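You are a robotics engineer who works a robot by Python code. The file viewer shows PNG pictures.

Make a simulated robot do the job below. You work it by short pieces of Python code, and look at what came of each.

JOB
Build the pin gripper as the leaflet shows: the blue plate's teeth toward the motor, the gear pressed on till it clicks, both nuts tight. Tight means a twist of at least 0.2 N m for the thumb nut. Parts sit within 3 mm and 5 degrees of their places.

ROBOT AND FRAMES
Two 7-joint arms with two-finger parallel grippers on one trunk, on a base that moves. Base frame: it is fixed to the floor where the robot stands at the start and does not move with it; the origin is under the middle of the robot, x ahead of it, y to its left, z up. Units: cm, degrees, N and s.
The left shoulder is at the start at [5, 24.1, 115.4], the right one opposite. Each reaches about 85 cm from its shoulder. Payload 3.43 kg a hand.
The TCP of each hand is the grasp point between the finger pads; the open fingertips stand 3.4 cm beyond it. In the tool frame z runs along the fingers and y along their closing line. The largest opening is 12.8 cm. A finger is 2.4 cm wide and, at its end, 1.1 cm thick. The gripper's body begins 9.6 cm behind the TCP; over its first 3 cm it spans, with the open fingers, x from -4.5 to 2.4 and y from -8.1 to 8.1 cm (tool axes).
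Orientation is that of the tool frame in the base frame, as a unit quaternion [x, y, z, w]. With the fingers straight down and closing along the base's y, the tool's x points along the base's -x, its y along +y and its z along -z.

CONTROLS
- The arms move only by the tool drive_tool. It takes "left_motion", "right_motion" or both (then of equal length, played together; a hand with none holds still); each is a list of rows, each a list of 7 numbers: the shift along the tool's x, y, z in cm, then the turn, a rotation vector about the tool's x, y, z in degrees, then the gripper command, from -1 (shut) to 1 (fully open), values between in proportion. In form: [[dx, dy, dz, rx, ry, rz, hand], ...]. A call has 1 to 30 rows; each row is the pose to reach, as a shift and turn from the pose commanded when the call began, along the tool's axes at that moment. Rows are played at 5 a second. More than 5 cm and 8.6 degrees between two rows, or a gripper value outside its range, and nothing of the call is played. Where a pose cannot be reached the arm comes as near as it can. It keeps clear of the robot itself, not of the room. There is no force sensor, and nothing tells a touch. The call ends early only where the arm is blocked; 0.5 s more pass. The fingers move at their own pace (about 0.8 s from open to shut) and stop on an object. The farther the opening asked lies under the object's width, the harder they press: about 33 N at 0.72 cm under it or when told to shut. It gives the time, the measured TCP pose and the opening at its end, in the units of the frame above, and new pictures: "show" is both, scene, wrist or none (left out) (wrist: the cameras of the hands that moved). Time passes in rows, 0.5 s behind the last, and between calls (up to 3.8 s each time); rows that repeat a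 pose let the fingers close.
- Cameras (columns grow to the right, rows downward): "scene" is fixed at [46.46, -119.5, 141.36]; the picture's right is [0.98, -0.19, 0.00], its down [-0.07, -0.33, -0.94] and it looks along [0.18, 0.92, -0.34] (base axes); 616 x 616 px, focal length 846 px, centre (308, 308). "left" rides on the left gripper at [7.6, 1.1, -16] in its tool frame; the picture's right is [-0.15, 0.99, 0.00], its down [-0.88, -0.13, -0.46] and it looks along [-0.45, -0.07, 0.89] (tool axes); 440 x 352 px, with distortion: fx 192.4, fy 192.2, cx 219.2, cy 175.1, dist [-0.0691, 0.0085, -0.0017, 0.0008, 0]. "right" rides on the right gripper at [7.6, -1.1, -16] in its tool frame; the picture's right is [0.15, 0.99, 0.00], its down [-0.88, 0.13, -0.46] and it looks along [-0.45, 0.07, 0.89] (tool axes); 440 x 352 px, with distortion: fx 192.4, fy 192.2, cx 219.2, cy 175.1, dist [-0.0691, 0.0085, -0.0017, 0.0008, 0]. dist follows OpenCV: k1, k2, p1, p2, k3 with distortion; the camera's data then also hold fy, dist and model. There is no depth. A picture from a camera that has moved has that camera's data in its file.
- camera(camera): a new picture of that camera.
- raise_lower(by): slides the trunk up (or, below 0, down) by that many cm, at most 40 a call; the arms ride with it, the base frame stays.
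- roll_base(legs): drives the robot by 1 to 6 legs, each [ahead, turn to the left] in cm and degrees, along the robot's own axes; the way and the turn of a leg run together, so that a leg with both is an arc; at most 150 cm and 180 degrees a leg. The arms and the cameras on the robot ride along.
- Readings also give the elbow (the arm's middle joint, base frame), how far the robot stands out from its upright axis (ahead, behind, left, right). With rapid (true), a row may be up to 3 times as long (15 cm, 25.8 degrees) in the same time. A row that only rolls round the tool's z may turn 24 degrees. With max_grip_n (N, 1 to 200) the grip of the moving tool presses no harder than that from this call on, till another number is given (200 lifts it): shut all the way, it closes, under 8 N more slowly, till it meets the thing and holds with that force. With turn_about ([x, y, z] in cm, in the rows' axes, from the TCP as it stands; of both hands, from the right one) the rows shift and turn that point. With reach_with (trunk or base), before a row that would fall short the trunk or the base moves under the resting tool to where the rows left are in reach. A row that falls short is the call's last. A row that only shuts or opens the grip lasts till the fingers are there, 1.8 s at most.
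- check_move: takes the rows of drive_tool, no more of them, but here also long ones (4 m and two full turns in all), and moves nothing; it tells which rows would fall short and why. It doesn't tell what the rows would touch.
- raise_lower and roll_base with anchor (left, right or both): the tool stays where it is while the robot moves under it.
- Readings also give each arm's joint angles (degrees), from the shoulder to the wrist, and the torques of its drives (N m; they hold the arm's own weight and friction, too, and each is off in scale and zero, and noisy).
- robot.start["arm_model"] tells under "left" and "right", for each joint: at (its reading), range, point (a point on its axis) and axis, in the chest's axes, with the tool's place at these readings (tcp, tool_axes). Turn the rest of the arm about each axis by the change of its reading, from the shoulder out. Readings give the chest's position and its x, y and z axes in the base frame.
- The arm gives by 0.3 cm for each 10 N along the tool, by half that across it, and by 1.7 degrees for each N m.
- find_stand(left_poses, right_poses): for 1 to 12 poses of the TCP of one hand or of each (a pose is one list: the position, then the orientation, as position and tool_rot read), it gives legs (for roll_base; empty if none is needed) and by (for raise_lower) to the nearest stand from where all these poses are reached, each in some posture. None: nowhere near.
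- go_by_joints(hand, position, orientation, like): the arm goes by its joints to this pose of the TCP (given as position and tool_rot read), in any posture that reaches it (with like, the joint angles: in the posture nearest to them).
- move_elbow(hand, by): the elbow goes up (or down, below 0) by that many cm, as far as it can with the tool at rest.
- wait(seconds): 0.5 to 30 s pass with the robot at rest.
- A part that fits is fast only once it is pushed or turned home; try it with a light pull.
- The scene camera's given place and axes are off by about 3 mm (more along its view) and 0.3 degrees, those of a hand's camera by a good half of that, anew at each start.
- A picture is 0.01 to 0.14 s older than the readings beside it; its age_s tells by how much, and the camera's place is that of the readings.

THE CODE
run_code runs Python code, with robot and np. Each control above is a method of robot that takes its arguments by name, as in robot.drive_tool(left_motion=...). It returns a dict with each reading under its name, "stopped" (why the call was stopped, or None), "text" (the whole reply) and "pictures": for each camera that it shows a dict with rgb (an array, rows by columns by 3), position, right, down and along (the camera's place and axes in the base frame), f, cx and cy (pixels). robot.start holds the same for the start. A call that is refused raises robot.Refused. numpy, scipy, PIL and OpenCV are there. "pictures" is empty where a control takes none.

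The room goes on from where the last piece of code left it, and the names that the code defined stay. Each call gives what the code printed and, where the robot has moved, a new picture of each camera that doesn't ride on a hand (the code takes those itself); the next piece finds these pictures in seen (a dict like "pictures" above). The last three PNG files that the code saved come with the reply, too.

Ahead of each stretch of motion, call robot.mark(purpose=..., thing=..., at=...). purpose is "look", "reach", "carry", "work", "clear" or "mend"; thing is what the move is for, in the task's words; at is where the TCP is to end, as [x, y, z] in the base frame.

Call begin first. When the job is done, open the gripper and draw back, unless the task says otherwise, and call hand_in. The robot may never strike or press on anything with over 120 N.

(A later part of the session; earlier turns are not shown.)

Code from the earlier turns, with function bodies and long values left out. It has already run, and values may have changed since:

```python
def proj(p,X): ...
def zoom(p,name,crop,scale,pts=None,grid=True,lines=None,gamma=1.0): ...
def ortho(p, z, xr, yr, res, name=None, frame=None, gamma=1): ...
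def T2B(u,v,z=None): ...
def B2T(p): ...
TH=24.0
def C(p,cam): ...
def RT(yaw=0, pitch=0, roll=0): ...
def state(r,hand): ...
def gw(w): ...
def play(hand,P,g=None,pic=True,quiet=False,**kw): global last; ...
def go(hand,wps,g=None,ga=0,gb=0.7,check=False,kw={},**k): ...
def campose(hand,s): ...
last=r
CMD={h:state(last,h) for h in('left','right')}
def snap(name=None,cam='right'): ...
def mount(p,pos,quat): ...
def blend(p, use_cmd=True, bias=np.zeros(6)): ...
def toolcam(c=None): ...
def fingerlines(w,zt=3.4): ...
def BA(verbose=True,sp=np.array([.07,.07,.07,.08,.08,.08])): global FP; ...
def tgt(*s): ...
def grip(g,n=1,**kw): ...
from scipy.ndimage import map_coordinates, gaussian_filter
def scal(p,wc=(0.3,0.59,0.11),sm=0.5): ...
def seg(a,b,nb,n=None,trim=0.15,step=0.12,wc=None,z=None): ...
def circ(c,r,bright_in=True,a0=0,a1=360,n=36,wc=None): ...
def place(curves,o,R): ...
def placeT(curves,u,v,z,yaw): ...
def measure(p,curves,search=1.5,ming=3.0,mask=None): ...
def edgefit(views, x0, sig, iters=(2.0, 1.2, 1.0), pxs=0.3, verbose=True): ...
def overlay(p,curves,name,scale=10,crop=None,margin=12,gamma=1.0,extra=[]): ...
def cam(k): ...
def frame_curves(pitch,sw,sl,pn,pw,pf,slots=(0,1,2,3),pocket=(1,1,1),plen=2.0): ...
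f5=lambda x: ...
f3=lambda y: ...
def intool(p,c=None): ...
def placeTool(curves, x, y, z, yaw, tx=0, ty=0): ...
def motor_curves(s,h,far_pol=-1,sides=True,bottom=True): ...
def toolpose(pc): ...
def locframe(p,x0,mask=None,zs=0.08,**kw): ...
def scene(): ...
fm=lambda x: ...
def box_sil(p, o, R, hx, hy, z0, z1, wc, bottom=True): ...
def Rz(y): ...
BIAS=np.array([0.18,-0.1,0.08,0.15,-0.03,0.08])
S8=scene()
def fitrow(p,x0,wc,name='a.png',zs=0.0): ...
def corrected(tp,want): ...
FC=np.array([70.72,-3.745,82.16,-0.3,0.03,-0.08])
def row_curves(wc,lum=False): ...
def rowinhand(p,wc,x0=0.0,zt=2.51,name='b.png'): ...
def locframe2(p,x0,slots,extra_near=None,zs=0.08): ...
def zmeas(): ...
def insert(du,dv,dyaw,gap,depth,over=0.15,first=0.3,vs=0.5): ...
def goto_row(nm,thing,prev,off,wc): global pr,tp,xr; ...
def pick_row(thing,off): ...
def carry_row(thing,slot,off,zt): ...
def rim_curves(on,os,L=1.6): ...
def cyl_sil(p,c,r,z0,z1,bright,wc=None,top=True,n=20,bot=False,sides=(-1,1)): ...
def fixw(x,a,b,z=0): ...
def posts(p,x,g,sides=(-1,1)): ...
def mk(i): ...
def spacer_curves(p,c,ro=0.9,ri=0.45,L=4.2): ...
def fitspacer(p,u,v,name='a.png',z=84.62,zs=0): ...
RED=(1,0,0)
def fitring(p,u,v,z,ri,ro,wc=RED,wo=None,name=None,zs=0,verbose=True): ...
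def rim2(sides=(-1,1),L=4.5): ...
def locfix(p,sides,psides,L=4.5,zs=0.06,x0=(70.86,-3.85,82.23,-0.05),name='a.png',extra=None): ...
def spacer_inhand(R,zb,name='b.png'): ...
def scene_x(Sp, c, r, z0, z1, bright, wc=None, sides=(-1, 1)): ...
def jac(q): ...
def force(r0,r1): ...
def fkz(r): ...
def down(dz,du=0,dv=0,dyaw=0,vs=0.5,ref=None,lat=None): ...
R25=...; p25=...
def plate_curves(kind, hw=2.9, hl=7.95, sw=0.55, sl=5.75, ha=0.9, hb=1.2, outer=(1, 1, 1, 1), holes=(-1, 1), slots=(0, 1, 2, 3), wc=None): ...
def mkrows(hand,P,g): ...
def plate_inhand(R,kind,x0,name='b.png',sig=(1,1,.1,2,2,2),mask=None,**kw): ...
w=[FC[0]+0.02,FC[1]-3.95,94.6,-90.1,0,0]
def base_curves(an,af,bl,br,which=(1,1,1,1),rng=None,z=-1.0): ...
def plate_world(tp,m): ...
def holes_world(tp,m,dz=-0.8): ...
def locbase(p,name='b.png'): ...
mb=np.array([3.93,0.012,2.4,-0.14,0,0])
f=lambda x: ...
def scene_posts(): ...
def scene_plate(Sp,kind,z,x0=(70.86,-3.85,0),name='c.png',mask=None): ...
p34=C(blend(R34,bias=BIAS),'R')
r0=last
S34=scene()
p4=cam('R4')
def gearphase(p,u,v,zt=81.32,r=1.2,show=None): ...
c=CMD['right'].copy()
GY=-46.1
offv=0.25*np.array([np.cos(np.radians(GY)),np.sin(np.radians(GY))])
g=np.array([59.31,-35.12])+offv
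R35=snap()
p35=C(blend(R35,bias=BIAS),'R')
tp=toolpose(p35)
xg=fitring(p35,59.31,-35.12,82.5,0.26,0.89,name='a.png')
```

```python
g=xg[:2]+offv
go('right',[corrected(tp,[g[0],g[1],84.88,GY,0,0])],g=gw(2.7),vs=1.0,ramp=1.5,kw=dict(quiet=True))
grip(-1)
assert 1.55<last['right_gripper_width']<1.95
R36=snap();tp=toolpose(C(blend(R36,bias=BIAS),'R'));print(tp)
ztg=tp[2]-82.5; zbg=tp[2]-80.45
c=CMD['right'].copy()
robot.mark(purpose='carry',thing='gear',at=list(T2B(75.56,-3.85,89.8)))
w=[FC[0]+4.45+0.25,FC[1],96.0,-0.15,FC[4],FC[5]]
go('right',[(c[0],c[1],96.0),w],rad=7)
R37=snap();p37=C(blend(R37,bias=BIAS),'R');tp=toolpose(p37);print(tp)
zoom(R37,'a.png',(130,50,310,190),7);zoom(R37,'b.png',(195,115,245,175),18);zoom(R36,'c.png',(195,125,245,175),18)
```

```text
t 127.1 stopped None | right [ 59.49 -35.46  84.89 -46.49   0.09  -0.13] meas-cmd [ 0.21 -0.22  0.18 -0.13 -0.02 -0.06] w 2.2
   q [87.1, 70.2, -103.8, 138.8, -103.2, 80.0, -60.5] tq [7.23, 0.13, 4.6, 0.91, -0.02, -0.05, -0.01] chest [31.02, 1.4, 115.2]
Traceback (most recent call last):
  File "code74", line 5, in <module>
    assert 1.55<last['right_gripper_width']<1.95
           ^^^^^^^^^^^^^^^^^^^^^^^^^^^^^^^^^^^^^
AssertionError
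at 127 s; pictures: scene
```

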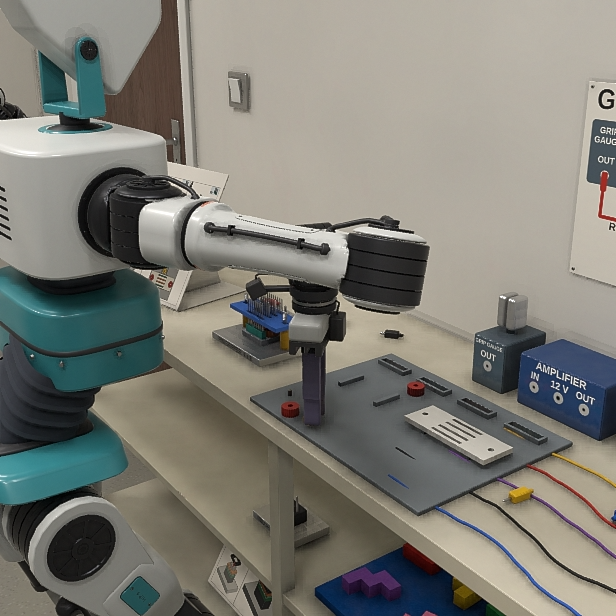

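```python
R36=snap();tp=toolpose(C(blend(R36,bias=BIAS),'R'));print(tp)
zoom(R36,'a.png',(185,120,255,185),15,gamma=0.7);S36=scene();zoom(S36,'b.png',(290,390,340,440),20,gamma=0.7)
```

```text
[ 59.505 -35.383  84.855 -46.374   0.081  -0.05 ]
at 127 s; pictures: a.png, b.png
```

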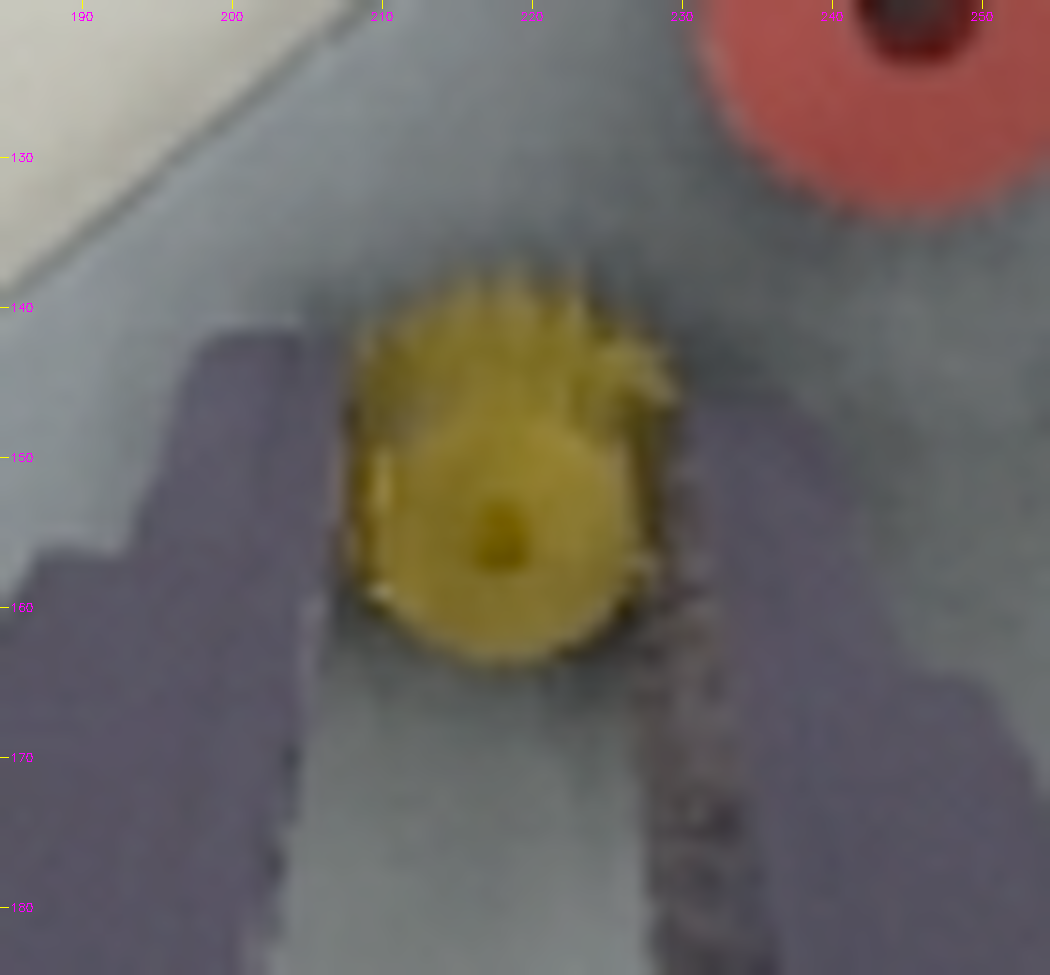

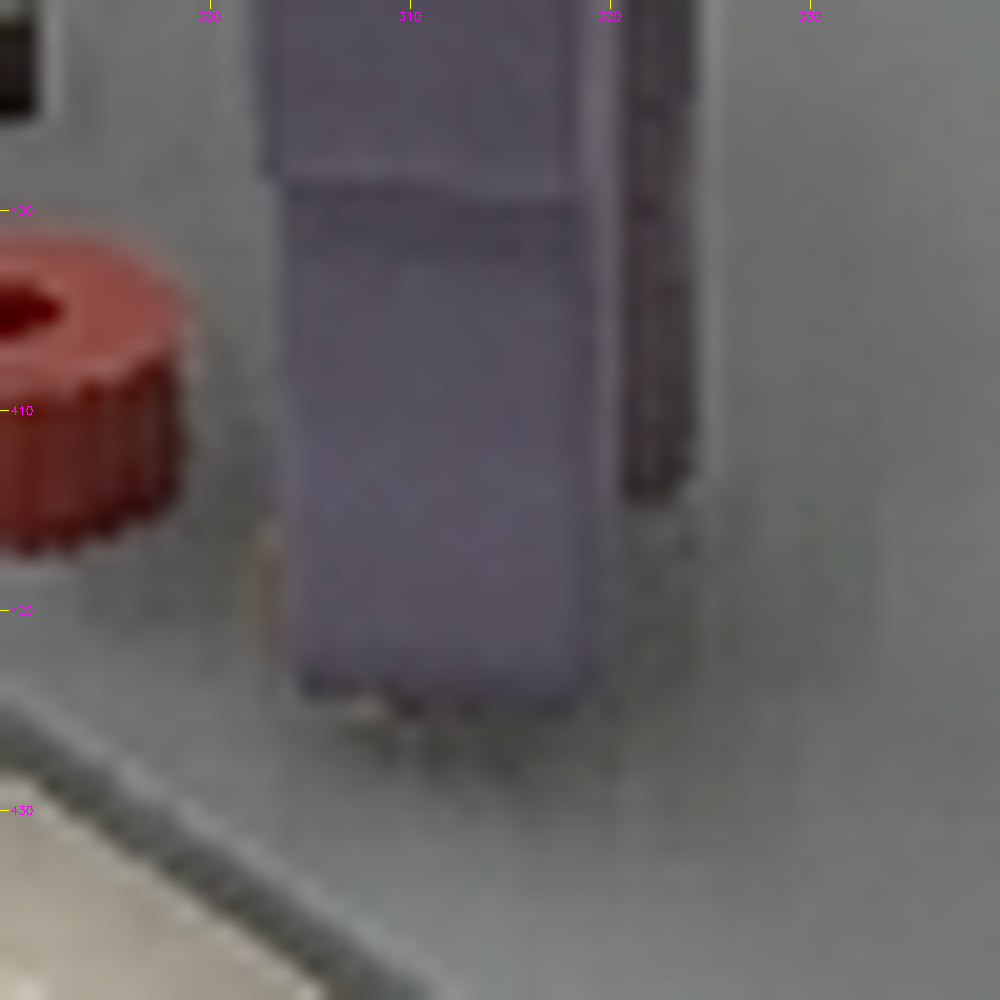

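```python
robot.mark(purpose='mend',thing='gear',at=list(T2B(59.5,-35.38,85.1)))
grip(gw(2.7),quiet=True)
c=CMD['right'].copy();c[2]+=0.27
play('right',[c],quiet=True)
grip(-1)
R36=snap();tp=toolpose(C(blend(R36,bias=BIAS),'R'));print(tp)
zoom(R36,'a.png',(185,120,255,185),15,gamma=0.7);S36=scene();zoom(S36,'b.png',(290,390,340,440),20,gamma=0.7)
```

```text
t 129.3 stopped None | right [ 59.31 -35.45  85.21 -46.49   0.     0.  ] meas-cmd [ 0.03 -0.21  0.23 -0.13 -0.11  0.07] w 1.56
   q [87.4, 70.2, -103.5, 139.1, -102.8, 80.4, -60.4] tq [7.47, 0.24, 4.63, 1.18, -0.02, -0.02, 0.04] chest [31.02, 1.4, 115.2]
[ 59.4   -35.343  85.108 -46.343   0.01    0.003]
at 129 s; pictures: scene, a.png, b.png
```

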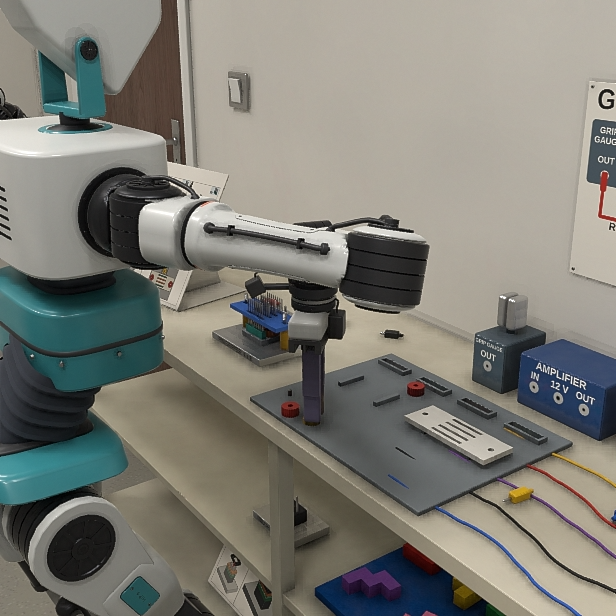

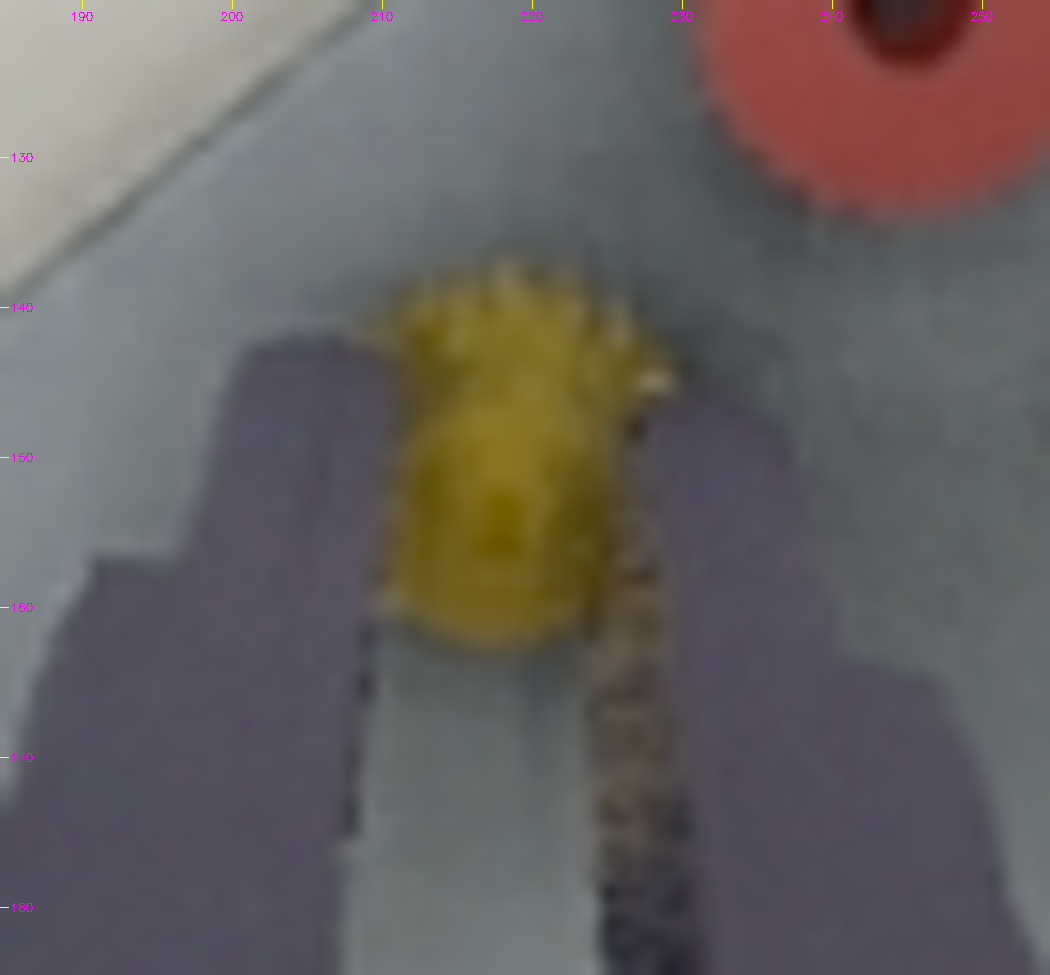

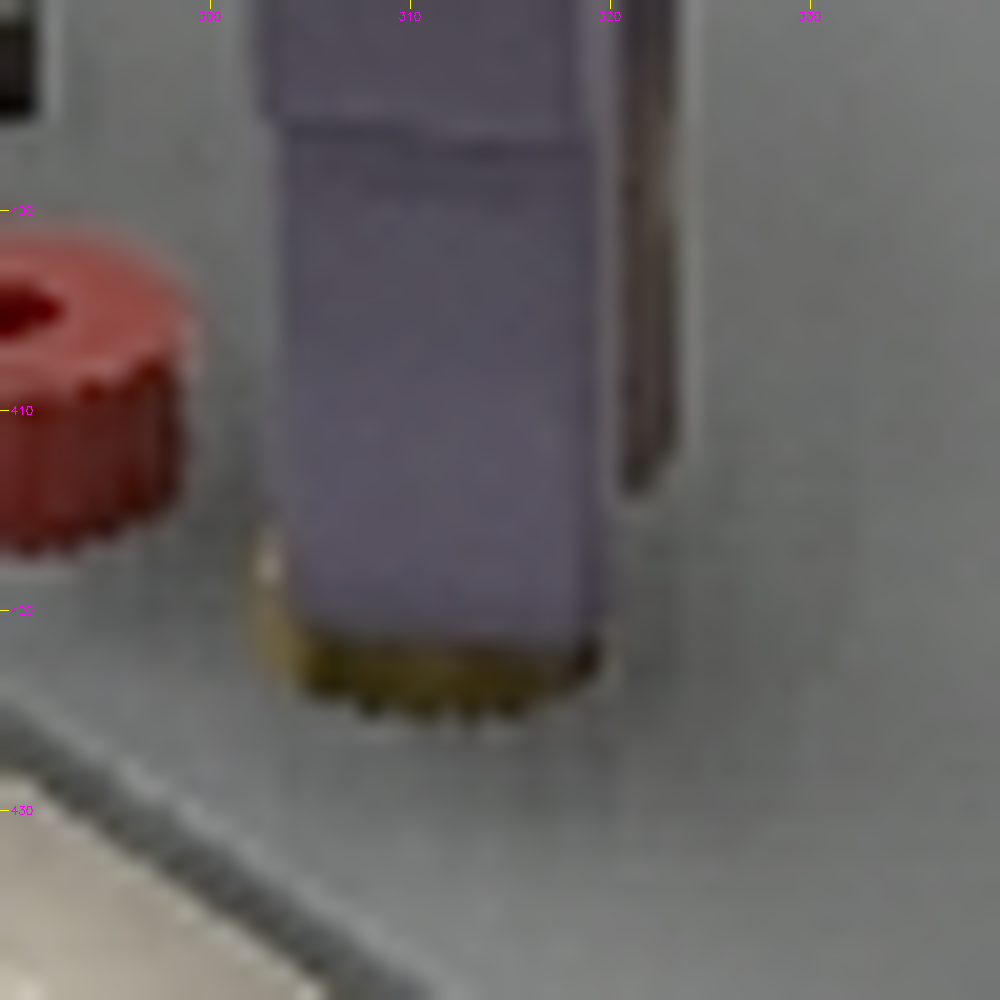

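```python
ztg=tp[2]-82.5; zbg=tp[2]-80.45
c=CMD['right'].copy()
robot.mark(purpose='carry',thing='gear',at=list(T2B(75.56,-3.85,89.9)))
w=[FC[0]+4.45+0.25,FC[1],96.2,-0.3,FC[4],FC[5]]
go('right',[(c[0],c[1],96.2),w],rad=7)
R37=snap();p37=C(blend(R37,bias=BIAS),'R');tp=toolpose(p37);print(tp,ztg,zbg)
zoom(R37,'a.png',(130,50,310,190),7);zoom(R37,'b.png',(195,115,245,175),18);S37=scene();zoom(S37,'c.png',(255,255,315,335),13)
```

```text
t 132.8 stopped None | right [75.49 -3.87 96.46  0.01  0.11  0.02] meas-cmd [ 0.1  -0.12  0.26  0.31  0.08  0.1 ] w 1.56
   q [97.3, 1.4, -91.1, 73.2, -82.7, 91.2, -105.0] tq [14.79, 0.21, 5.96, -0.94, 0.09, 0.05, -0.04] chest [31.02, 1.39, 115.19]
[75.544 -3.863 96.393 -0.077  0.088  0.021] 2.6084169091828926 4.65841690918289
at 133 s; pictures: scene, a.png, b.png, c.png
```

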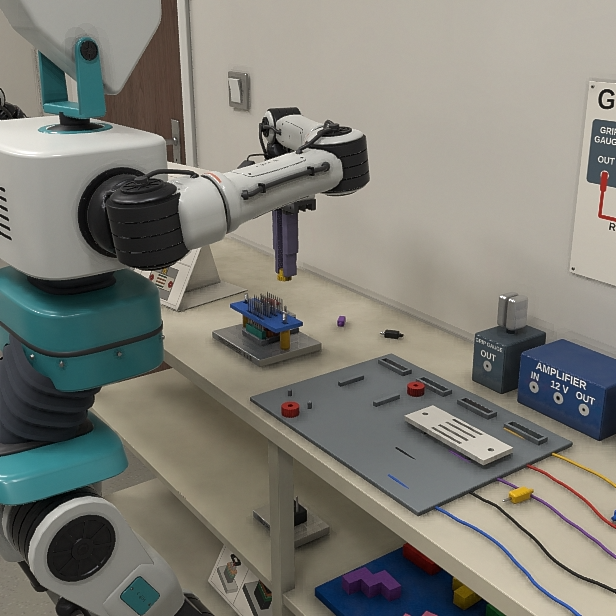

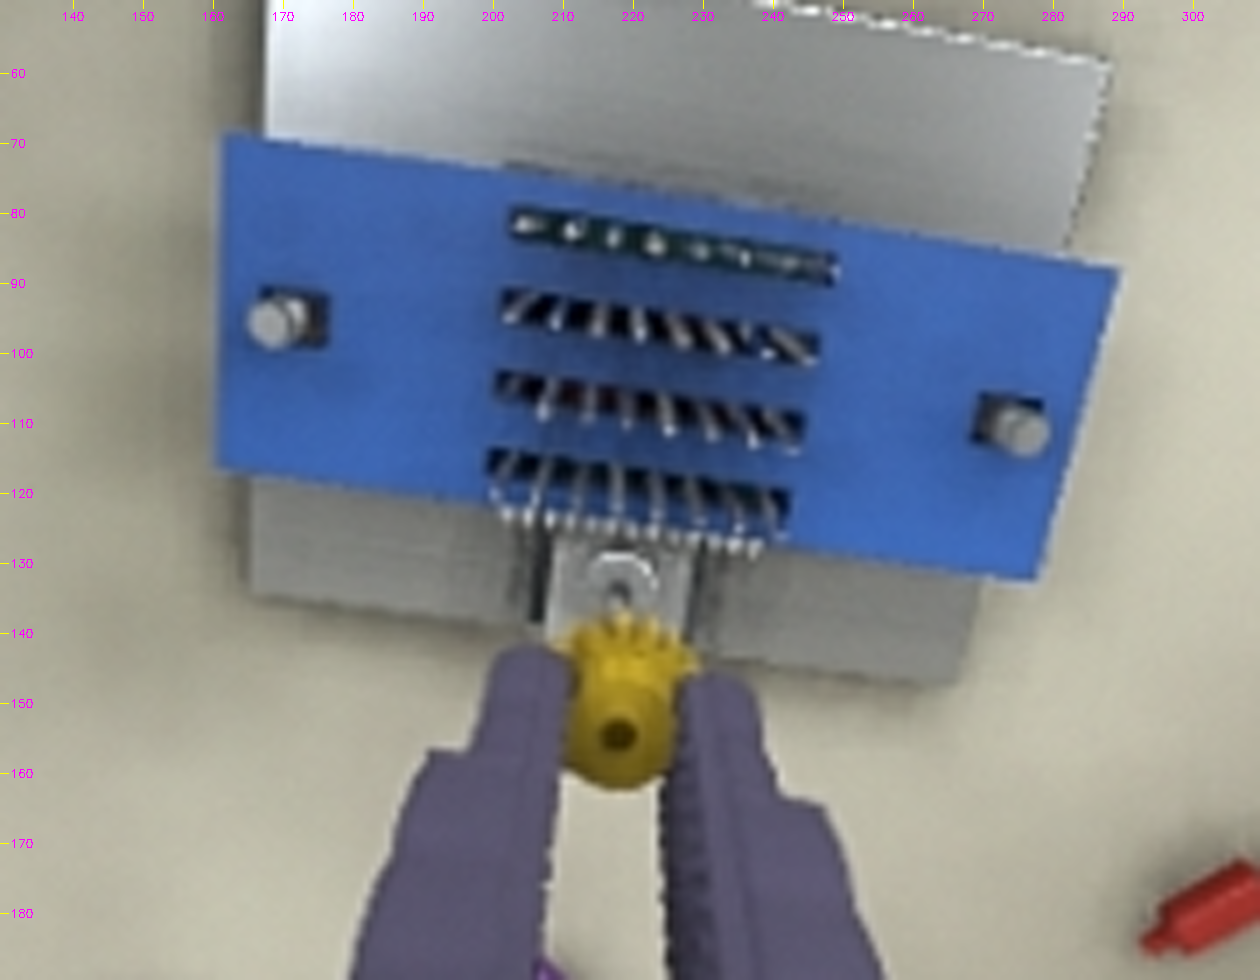

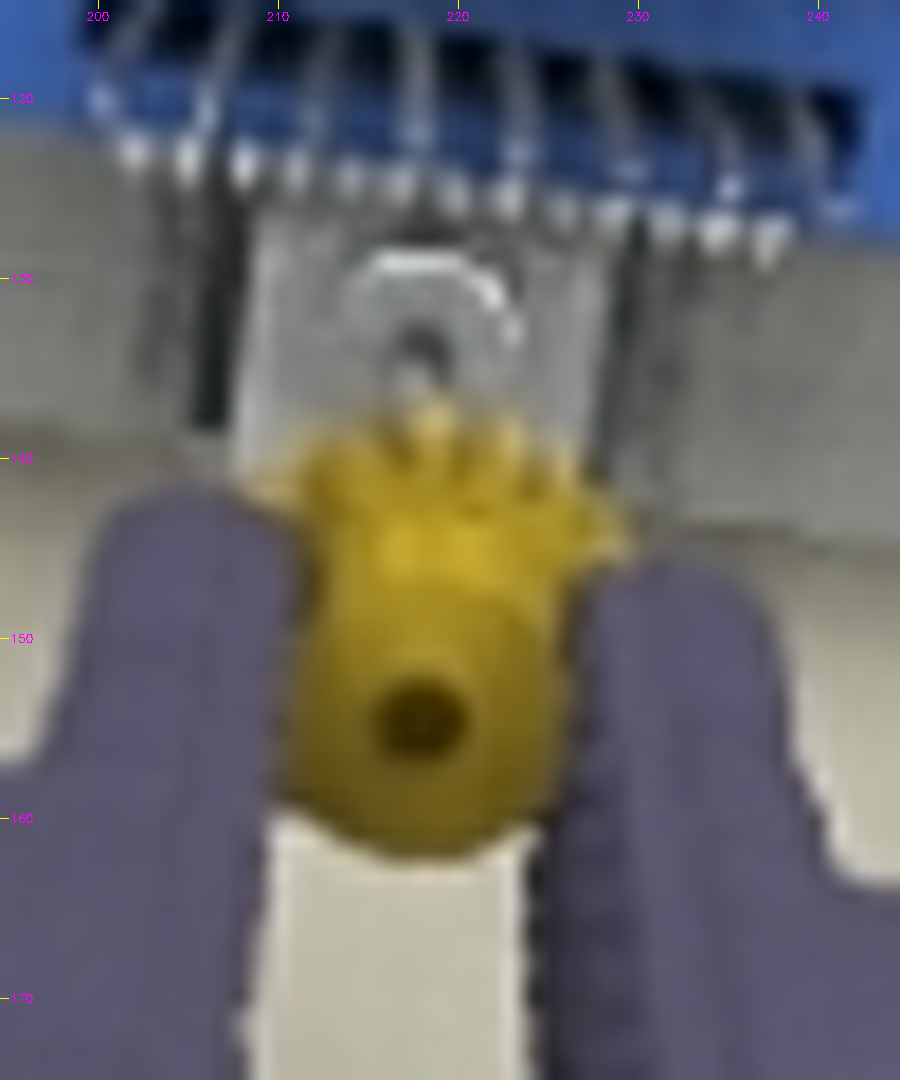

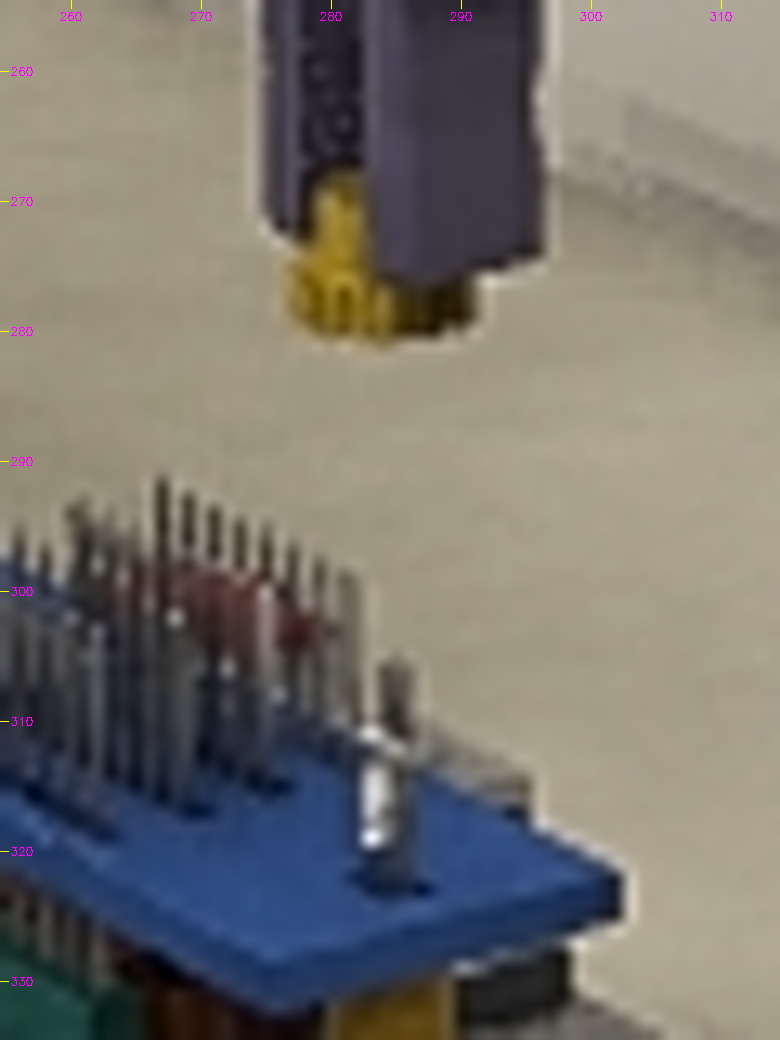

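```python
LUM=(0.3,0.59,0.11)
def blue_on(p,x0=(70.88,-3.88,86.23,0),name=None,far=True,zs=0.08):
    wc=(-1,0,1)
    def f(x):
        cs=[seg((-2.9,-8,0),(-2.9,8,0),(1,0,0),n=50,trim=0.3,wc=wc)]+[seg((-2.9,s*8,0),(2.9,s*8,0),(0,-s,0),n=24,trim=0.3,wc=wc) for s in(-1,1)]
        if far: cs+=[seg((2.9,s*4.5,0),(2.9,s*8,0),(-1,0,0),n=20,trim=0.3,wc=wc) for s in(-1,1)]
        return p,placeT(cs,*x)
    x=edgefit([(f,None)],x0,[1,1,zs,1],iters=(2,1.2,1))
    if name: overlay(*f(x),name)
    return x
def posttop(p,u,v,z=87.8,r=0.35,verbose=False):
    f=lambda x:(p,[circ(T2B(x[0],x[1],z),x[2],True,wc=(1,0,0),n=24)])
    return edgefit([(f,None)],[u,v,r],[.5,.5,.05],iters=(1.5,1,1),verbose=verbose)
xb37=blue_on(p37)
print('posts 37',posttop(p37,70.88,-10.48),posttop(p37,70.88,2.72))
print('posts 34',posttop(p34,70.93,-10.5),posttop(p34,70.93,2.7),'plate',holes_world(toolpose(p34),mb).mean(0))
f=lambda x:(p37,placeT([seg((-0.8,s*x[2],0),(0.6,s*x[2],0),(0,-s,0),n=12) for s in(-1,1)],x[0],x[1],84.85,0))
print('motor sides 37');xm=edgefit([(f,None)],[75.33,-3.87,1.4],[0,1,.1])
def anyc(cs):
    for c in cs: c['any']=True
    return cs
f=lambda x:(p34,placeT(anyc([seg((1.4,-1.4,0),(1.4,1.4,0),(-1,0,0),n=20),seg((-0.8,1.4,0),(1.4,1.4,0),(0,-1,0),n=20),seg((-0.8,-1.4,0),(1.4,-1.4,0),(0,1,0),n=20)]),x[0],x[1],84.85,x[2]))
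print('motor 34');xm34=edgefit([(f,None)],[75.38,-3.87,0],[1,1,2],iters=(1.2,1))
overlay(*f(xm34),'a.png',extra=[circ(T2B(xm34[0],xm34[1],85.1),0.8)['P'],circ(T2B(xm34[0],xm34[1],85.1),0.25)['P'],circ(T2B(xm34[0],xm34[1],86.5),0.25)['P']])
t=intool(R37)
f=lambda x:(t,placeTool([circ((0,0,0),x[2],False,wc=RED,n=24),circ((0,0,0),x[3],False,-50,50,n=14,wc=(0,0,1))],x[0],x[1],ztg,0))
mg=edgefit([(f,None)],[0.2,0,0.26,0.9],[1,1,.05,.05],iters=(2,1.2,1))
a=np.radians(np.arange(-60,60,1.0));P=np.c_[mg[0]+1.2*np.cos(a),mg[1]+1.2*np.sin(a),np.full(len(a),ztg+1.15)];uv=proj(t,P)
I=map_coordinates(scal(R37,(0.5,0.5,0),0.01),[uv[:,1],uv[:,0]],order=3);I=I-gaussian_filter(I,10);print('tooth at',np.degrees(-np.angle((I*np.exp(-20j*a)).mean()))/20,'deg from tool +x toward +y')
overlay(*f(mg),'b.png',extra=[P,circ((mg[0],mg[1],zbg),1.3)['P']])
zoom(R37,'c.png',(200,118,240,150),26,lines=[proj(p37,circ(T2B(75.33,xm[1],z),r)['P']) for z,r in((85.1,0.8),(85.1,.25),(86.5,.25))])
```

```text
edges used 138 of 138 rms px 0.07 
 x [70.918 -3.847 86.173  0.352] 
 sd [0.008 0.012 0.033 0.086]
posts 37 [ 70.965 -10.541   0.33 ] [70.842  2.706  0.393]
posts 34 [ 70.93  -10.637   0.285] [70.939  2.719  0.404] plate [70.944 -3.908 85.446]
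motor sides 37
edges used 24 of 24 rms px 0.10 
 x [75.33  -3.88   1.429] 
 sd [0.    0.019 0.019]
motor 34
edges used 60 of 60 rms px 0.27 
 x [75.454 -3.934 -0.164] 
 sd [0.016 0.016 0.869]
edges used 38 of 38 rms px 0.11 
 x [ 0.322 -0.003  0.246  0.886] 
 sd [0.019 0.017 0.013 0.024]
tooth at -5.527474478353856 deg from tool +x toward +y
at 133 s; pictures: a.png, b.png, c.png
```

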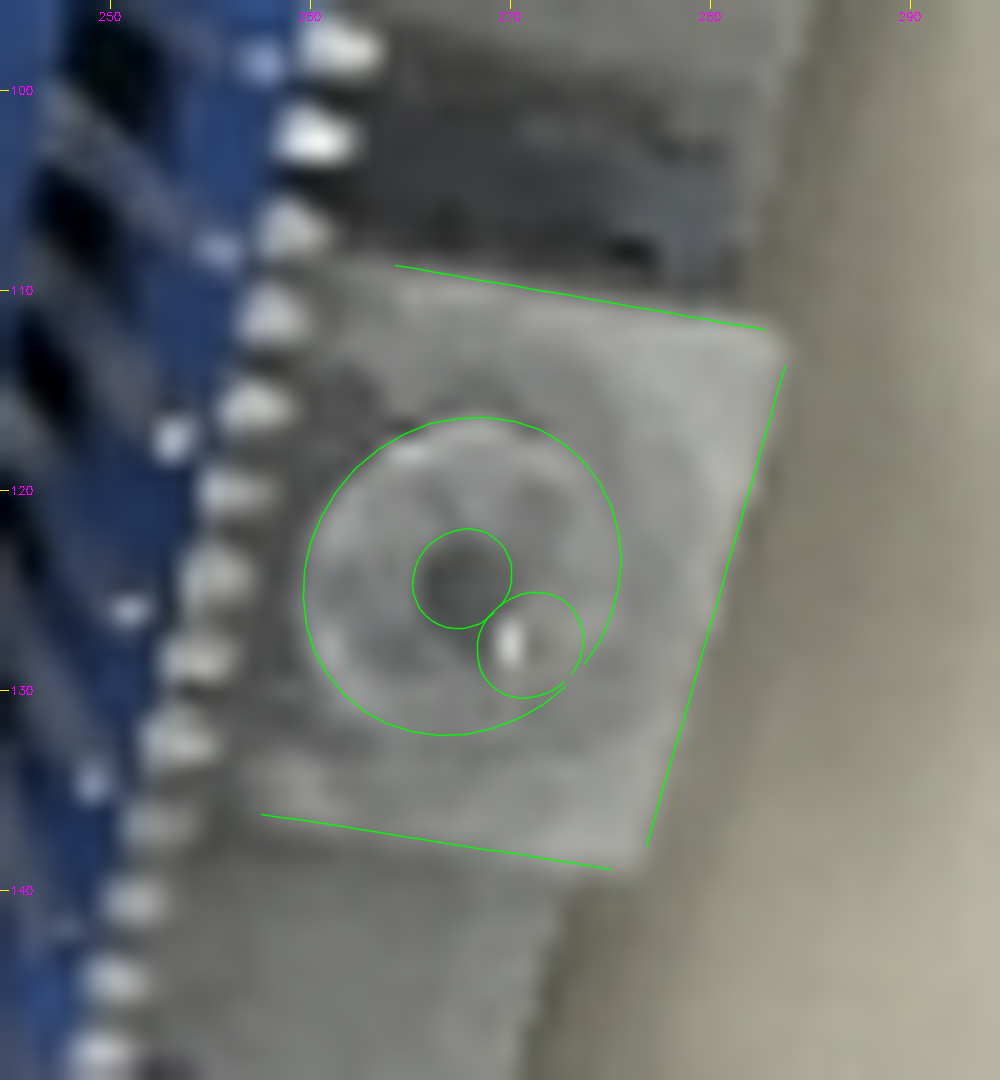

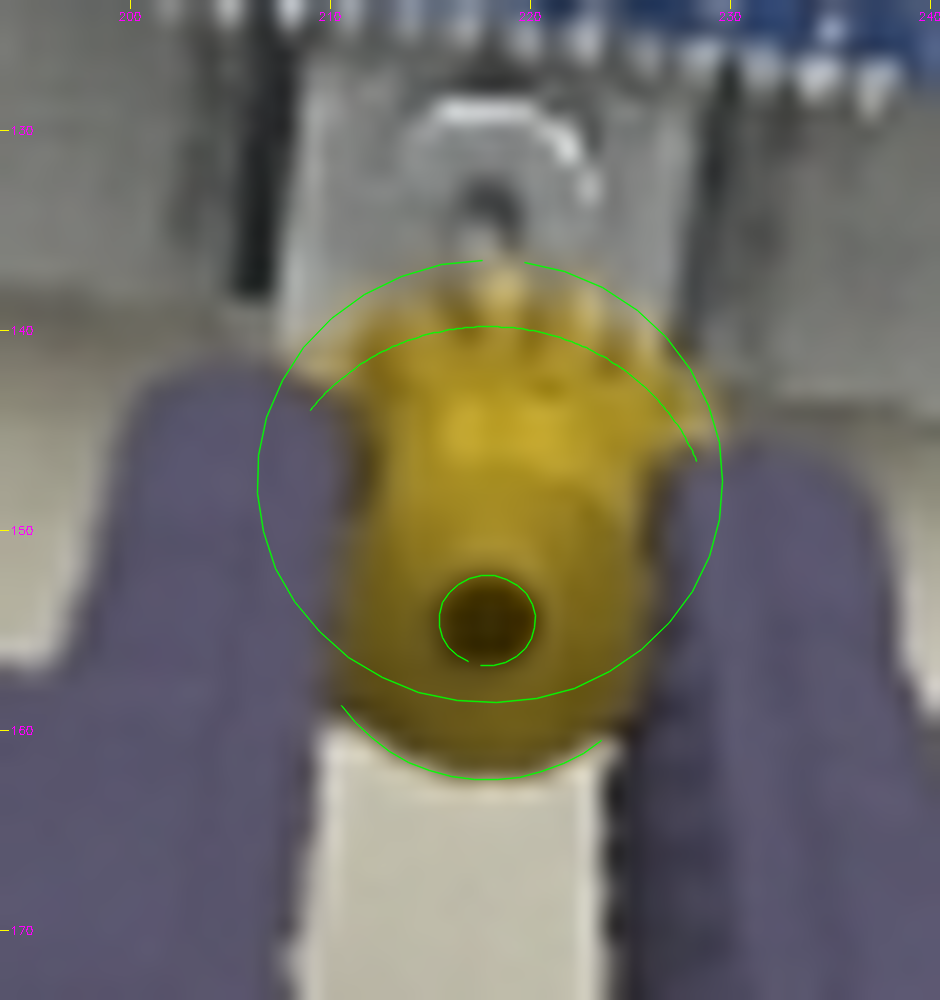

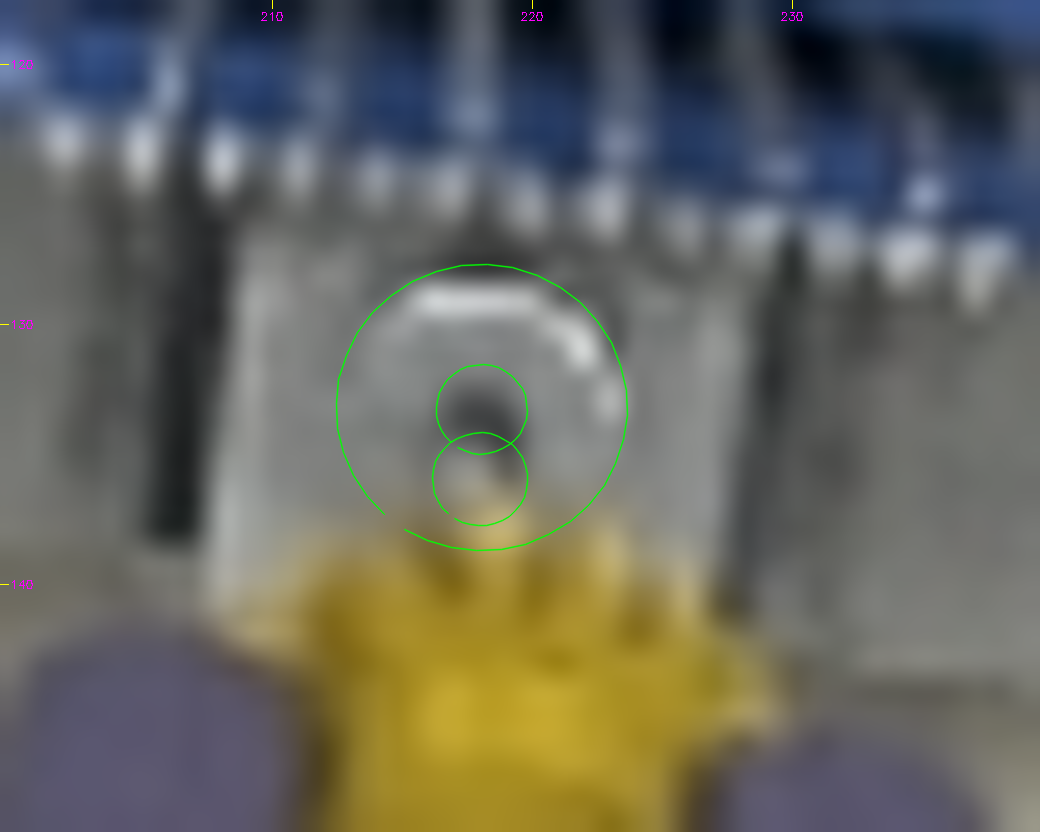

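```python
SH=np.array([4.49,-0.06])
sh=B2T(fixw(xb37,*SH));print(sh)
go('right',[corrected(tp,[sh[0]+0.315,sh[1],86.5+0.4+zbg,0,0,0])],vs=1.6,ramp=2)
R38=snap();p38=C(blend(R38,bias=BIAS),'R');tp=toolpose(p38);print(tp)
xb38=blue_on(p38,name='a.png');sh=B2T(fixw(xb38,*SH,0.3))
gb=B2T(T2B(*tp[:3])+RT(*tp[3:]).apply([0.315,0,zbg]));print('shaft',sh,'gear bottom',gb,'err',sh-gb)
S38=scene();c=T2B(75.35,-3.87,0)
a=scene_x(S8,c,0.25,85.5,86.4,False);print('shaft in scene',a[0],a[1])
zoom(S38,'b.png',(268,288,303,323),28,lines=[proj(C(S38,'S'),circ(T2B(75.35,-3.87,z),r)['P']) for z,r in((86.5,.25),(86.9,1.3))])
zoom(R38,'c.png',(190,115,250,175),16)
```

```text
[75.408 -3.88  86.173]
t 134.1 stopped None | right [75.75 -3.84 91.5   0.01  0.02 -0.11] meas-cmd [ 0.18 -0.07  0.13  0.24  0.08 -0.01] w 1.56
   q [92.8, 1.3, -94.2, 73.3, -86.1, 87.0, -104.9] tq [15.36, 0.16, 6.38, -0.52, -0.05, -0.07, 0.0] chest [31.02, 1.4, 115.19]
[75.767 -3.846 91.463 -0.022  0.034 -0.068]
edges used 138 of 138 rms px 0.10 
 x [70.92  -3.752 85.994  0.216] 
 sd [0.007 0.01  0.024 0.072]
shaft [75.41  -3.795 86.294] gear bottom [75.449 -3.852 86.805] err [-0.039  0.057 -0.511]
shaft in scene [-0.04  0.27] [ 0.836 -0.549  0.   ]
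at 134 s; pictures: scene, a.png, b.png, c.png
```

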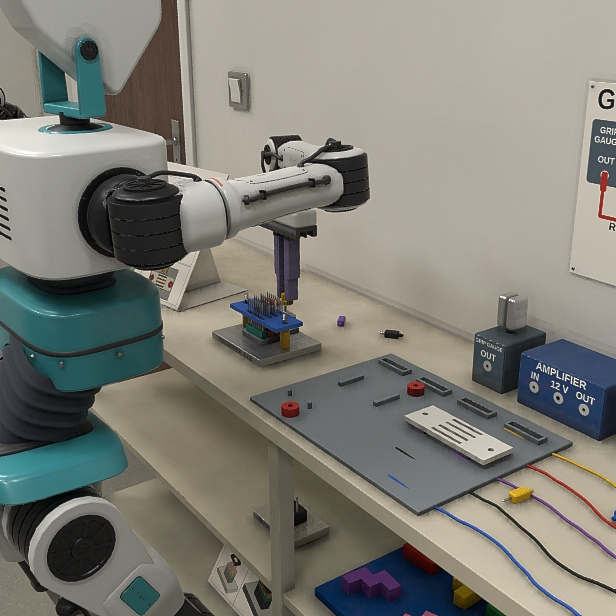

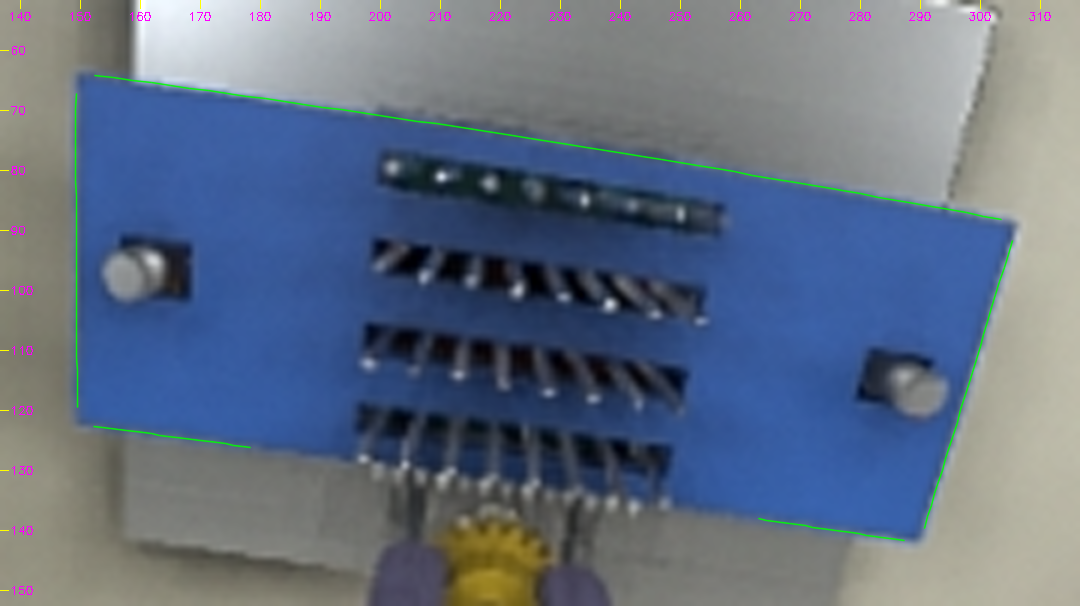

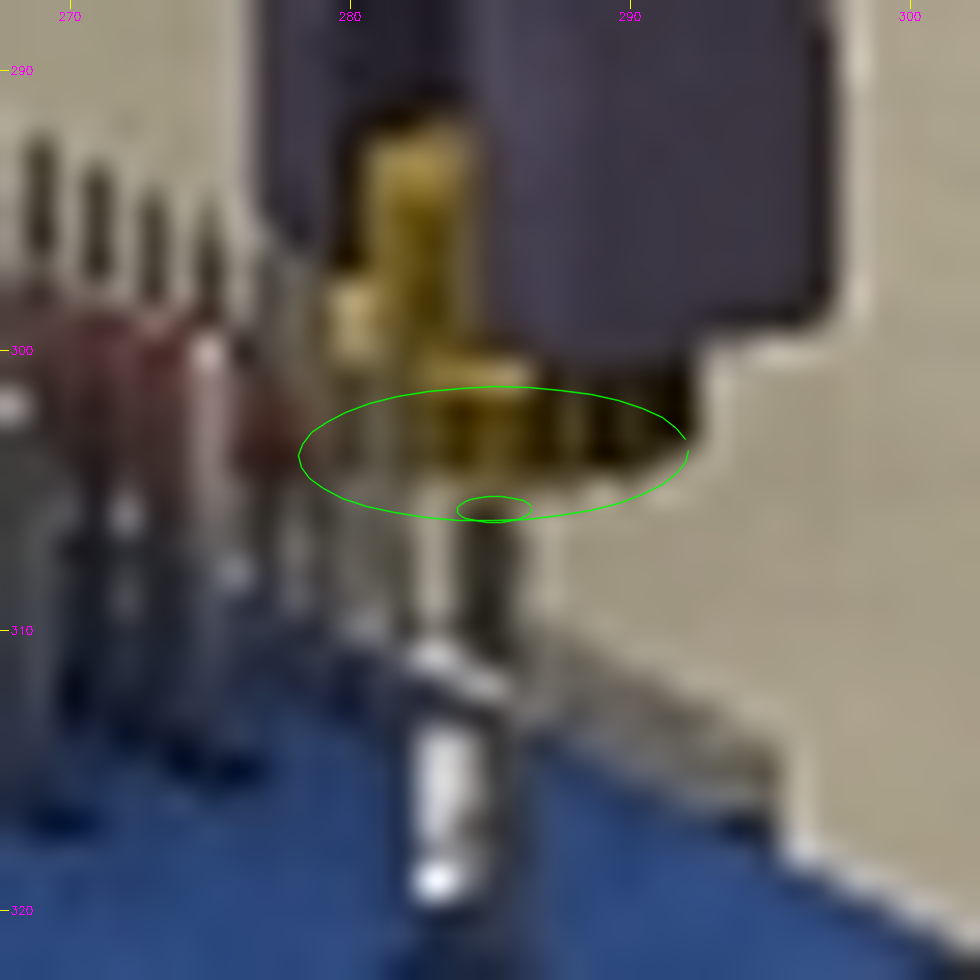

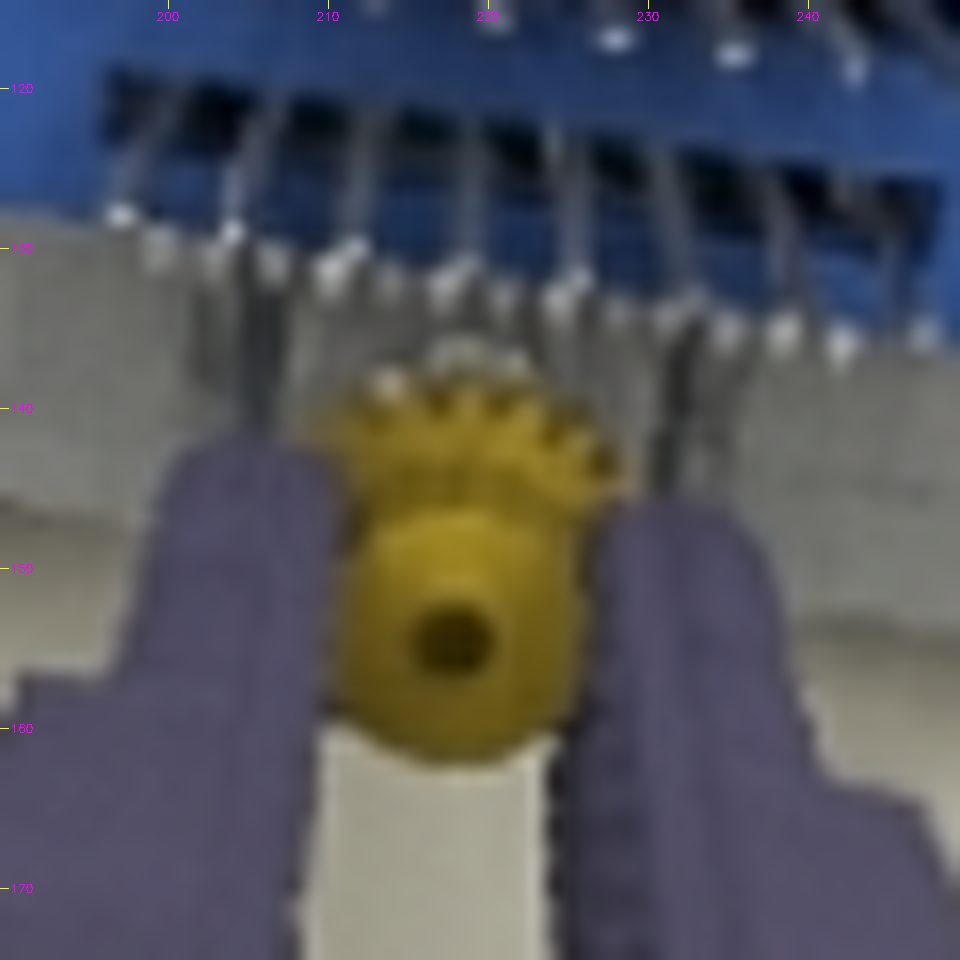

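```python
f=lambda x:(p38,placeT([seg((-1.0,s*x[2],0),(-0.1,s*x[2],0),(0,-s,0),n=12,trim=0.05) for s in(-1,1)],x[0],x[1],84.7,0))
xm=edgefit([(f,None)],[75.41,-3.8,1.4],[0,1,.1])
dv=0.5*(0.057+xm[1]-gb[1]);print('dv',dv)
rh=last
F,lag=down(0.57+0.3,-0.045,dv,vs=0.22,lat=0.3)
R39=snap();p39=C(blend(R39,bias=BIAS),'R');tp=toolpose(p39);print(tp)
xb39=blue_on(p39);sh=B2T(fixw(xb39,*SH,0.3));gb=B2T(T2B(*tp[:3])+RT(*tp[3:]).apply([0.315,0,zbg]));print('err',sh-gb)
zoom(R39,'c.png',(190,115,250,175),16);zoom(scene(),'b.png',(268,288,303,323),28)
```

```text
edges used 22 of 24 rms px 0.09 
 x [75.41  -3.806  1.416] 
 sd [0.    0.016 0.016]
dv 0.05152532797783804
t 135.4 stopped None | right [75.65 -3.74 90.64  0.01  0.02 -0.11] meas-cmd [ 0.12 -0.03  0.14  0.24  0.08 -0.01] w 1.56
   q [92.0, 1.2, -94.8, 73.5, -86.7, 86.2, -104.7] tq [14.27, 0.48, 6.25, -0.03, -0.11, -0.16, -0.02] chest [31.02, 1.39, 115.19]
   force [ 0.1  0.4 -1.3] lag -0.04
[75.692 -3.743 90.584 -0.034  0.028 -0.047]
edges used 138 of 138 rms px 0.10 
 x [70.936 -3.752 86.048  0.174] 
 sd [0.007 0.01  0.022 0.07 ]
err [ 0.052 -0.052  0.423]
at 135 s; pictures: scene, c.png, b.png
```

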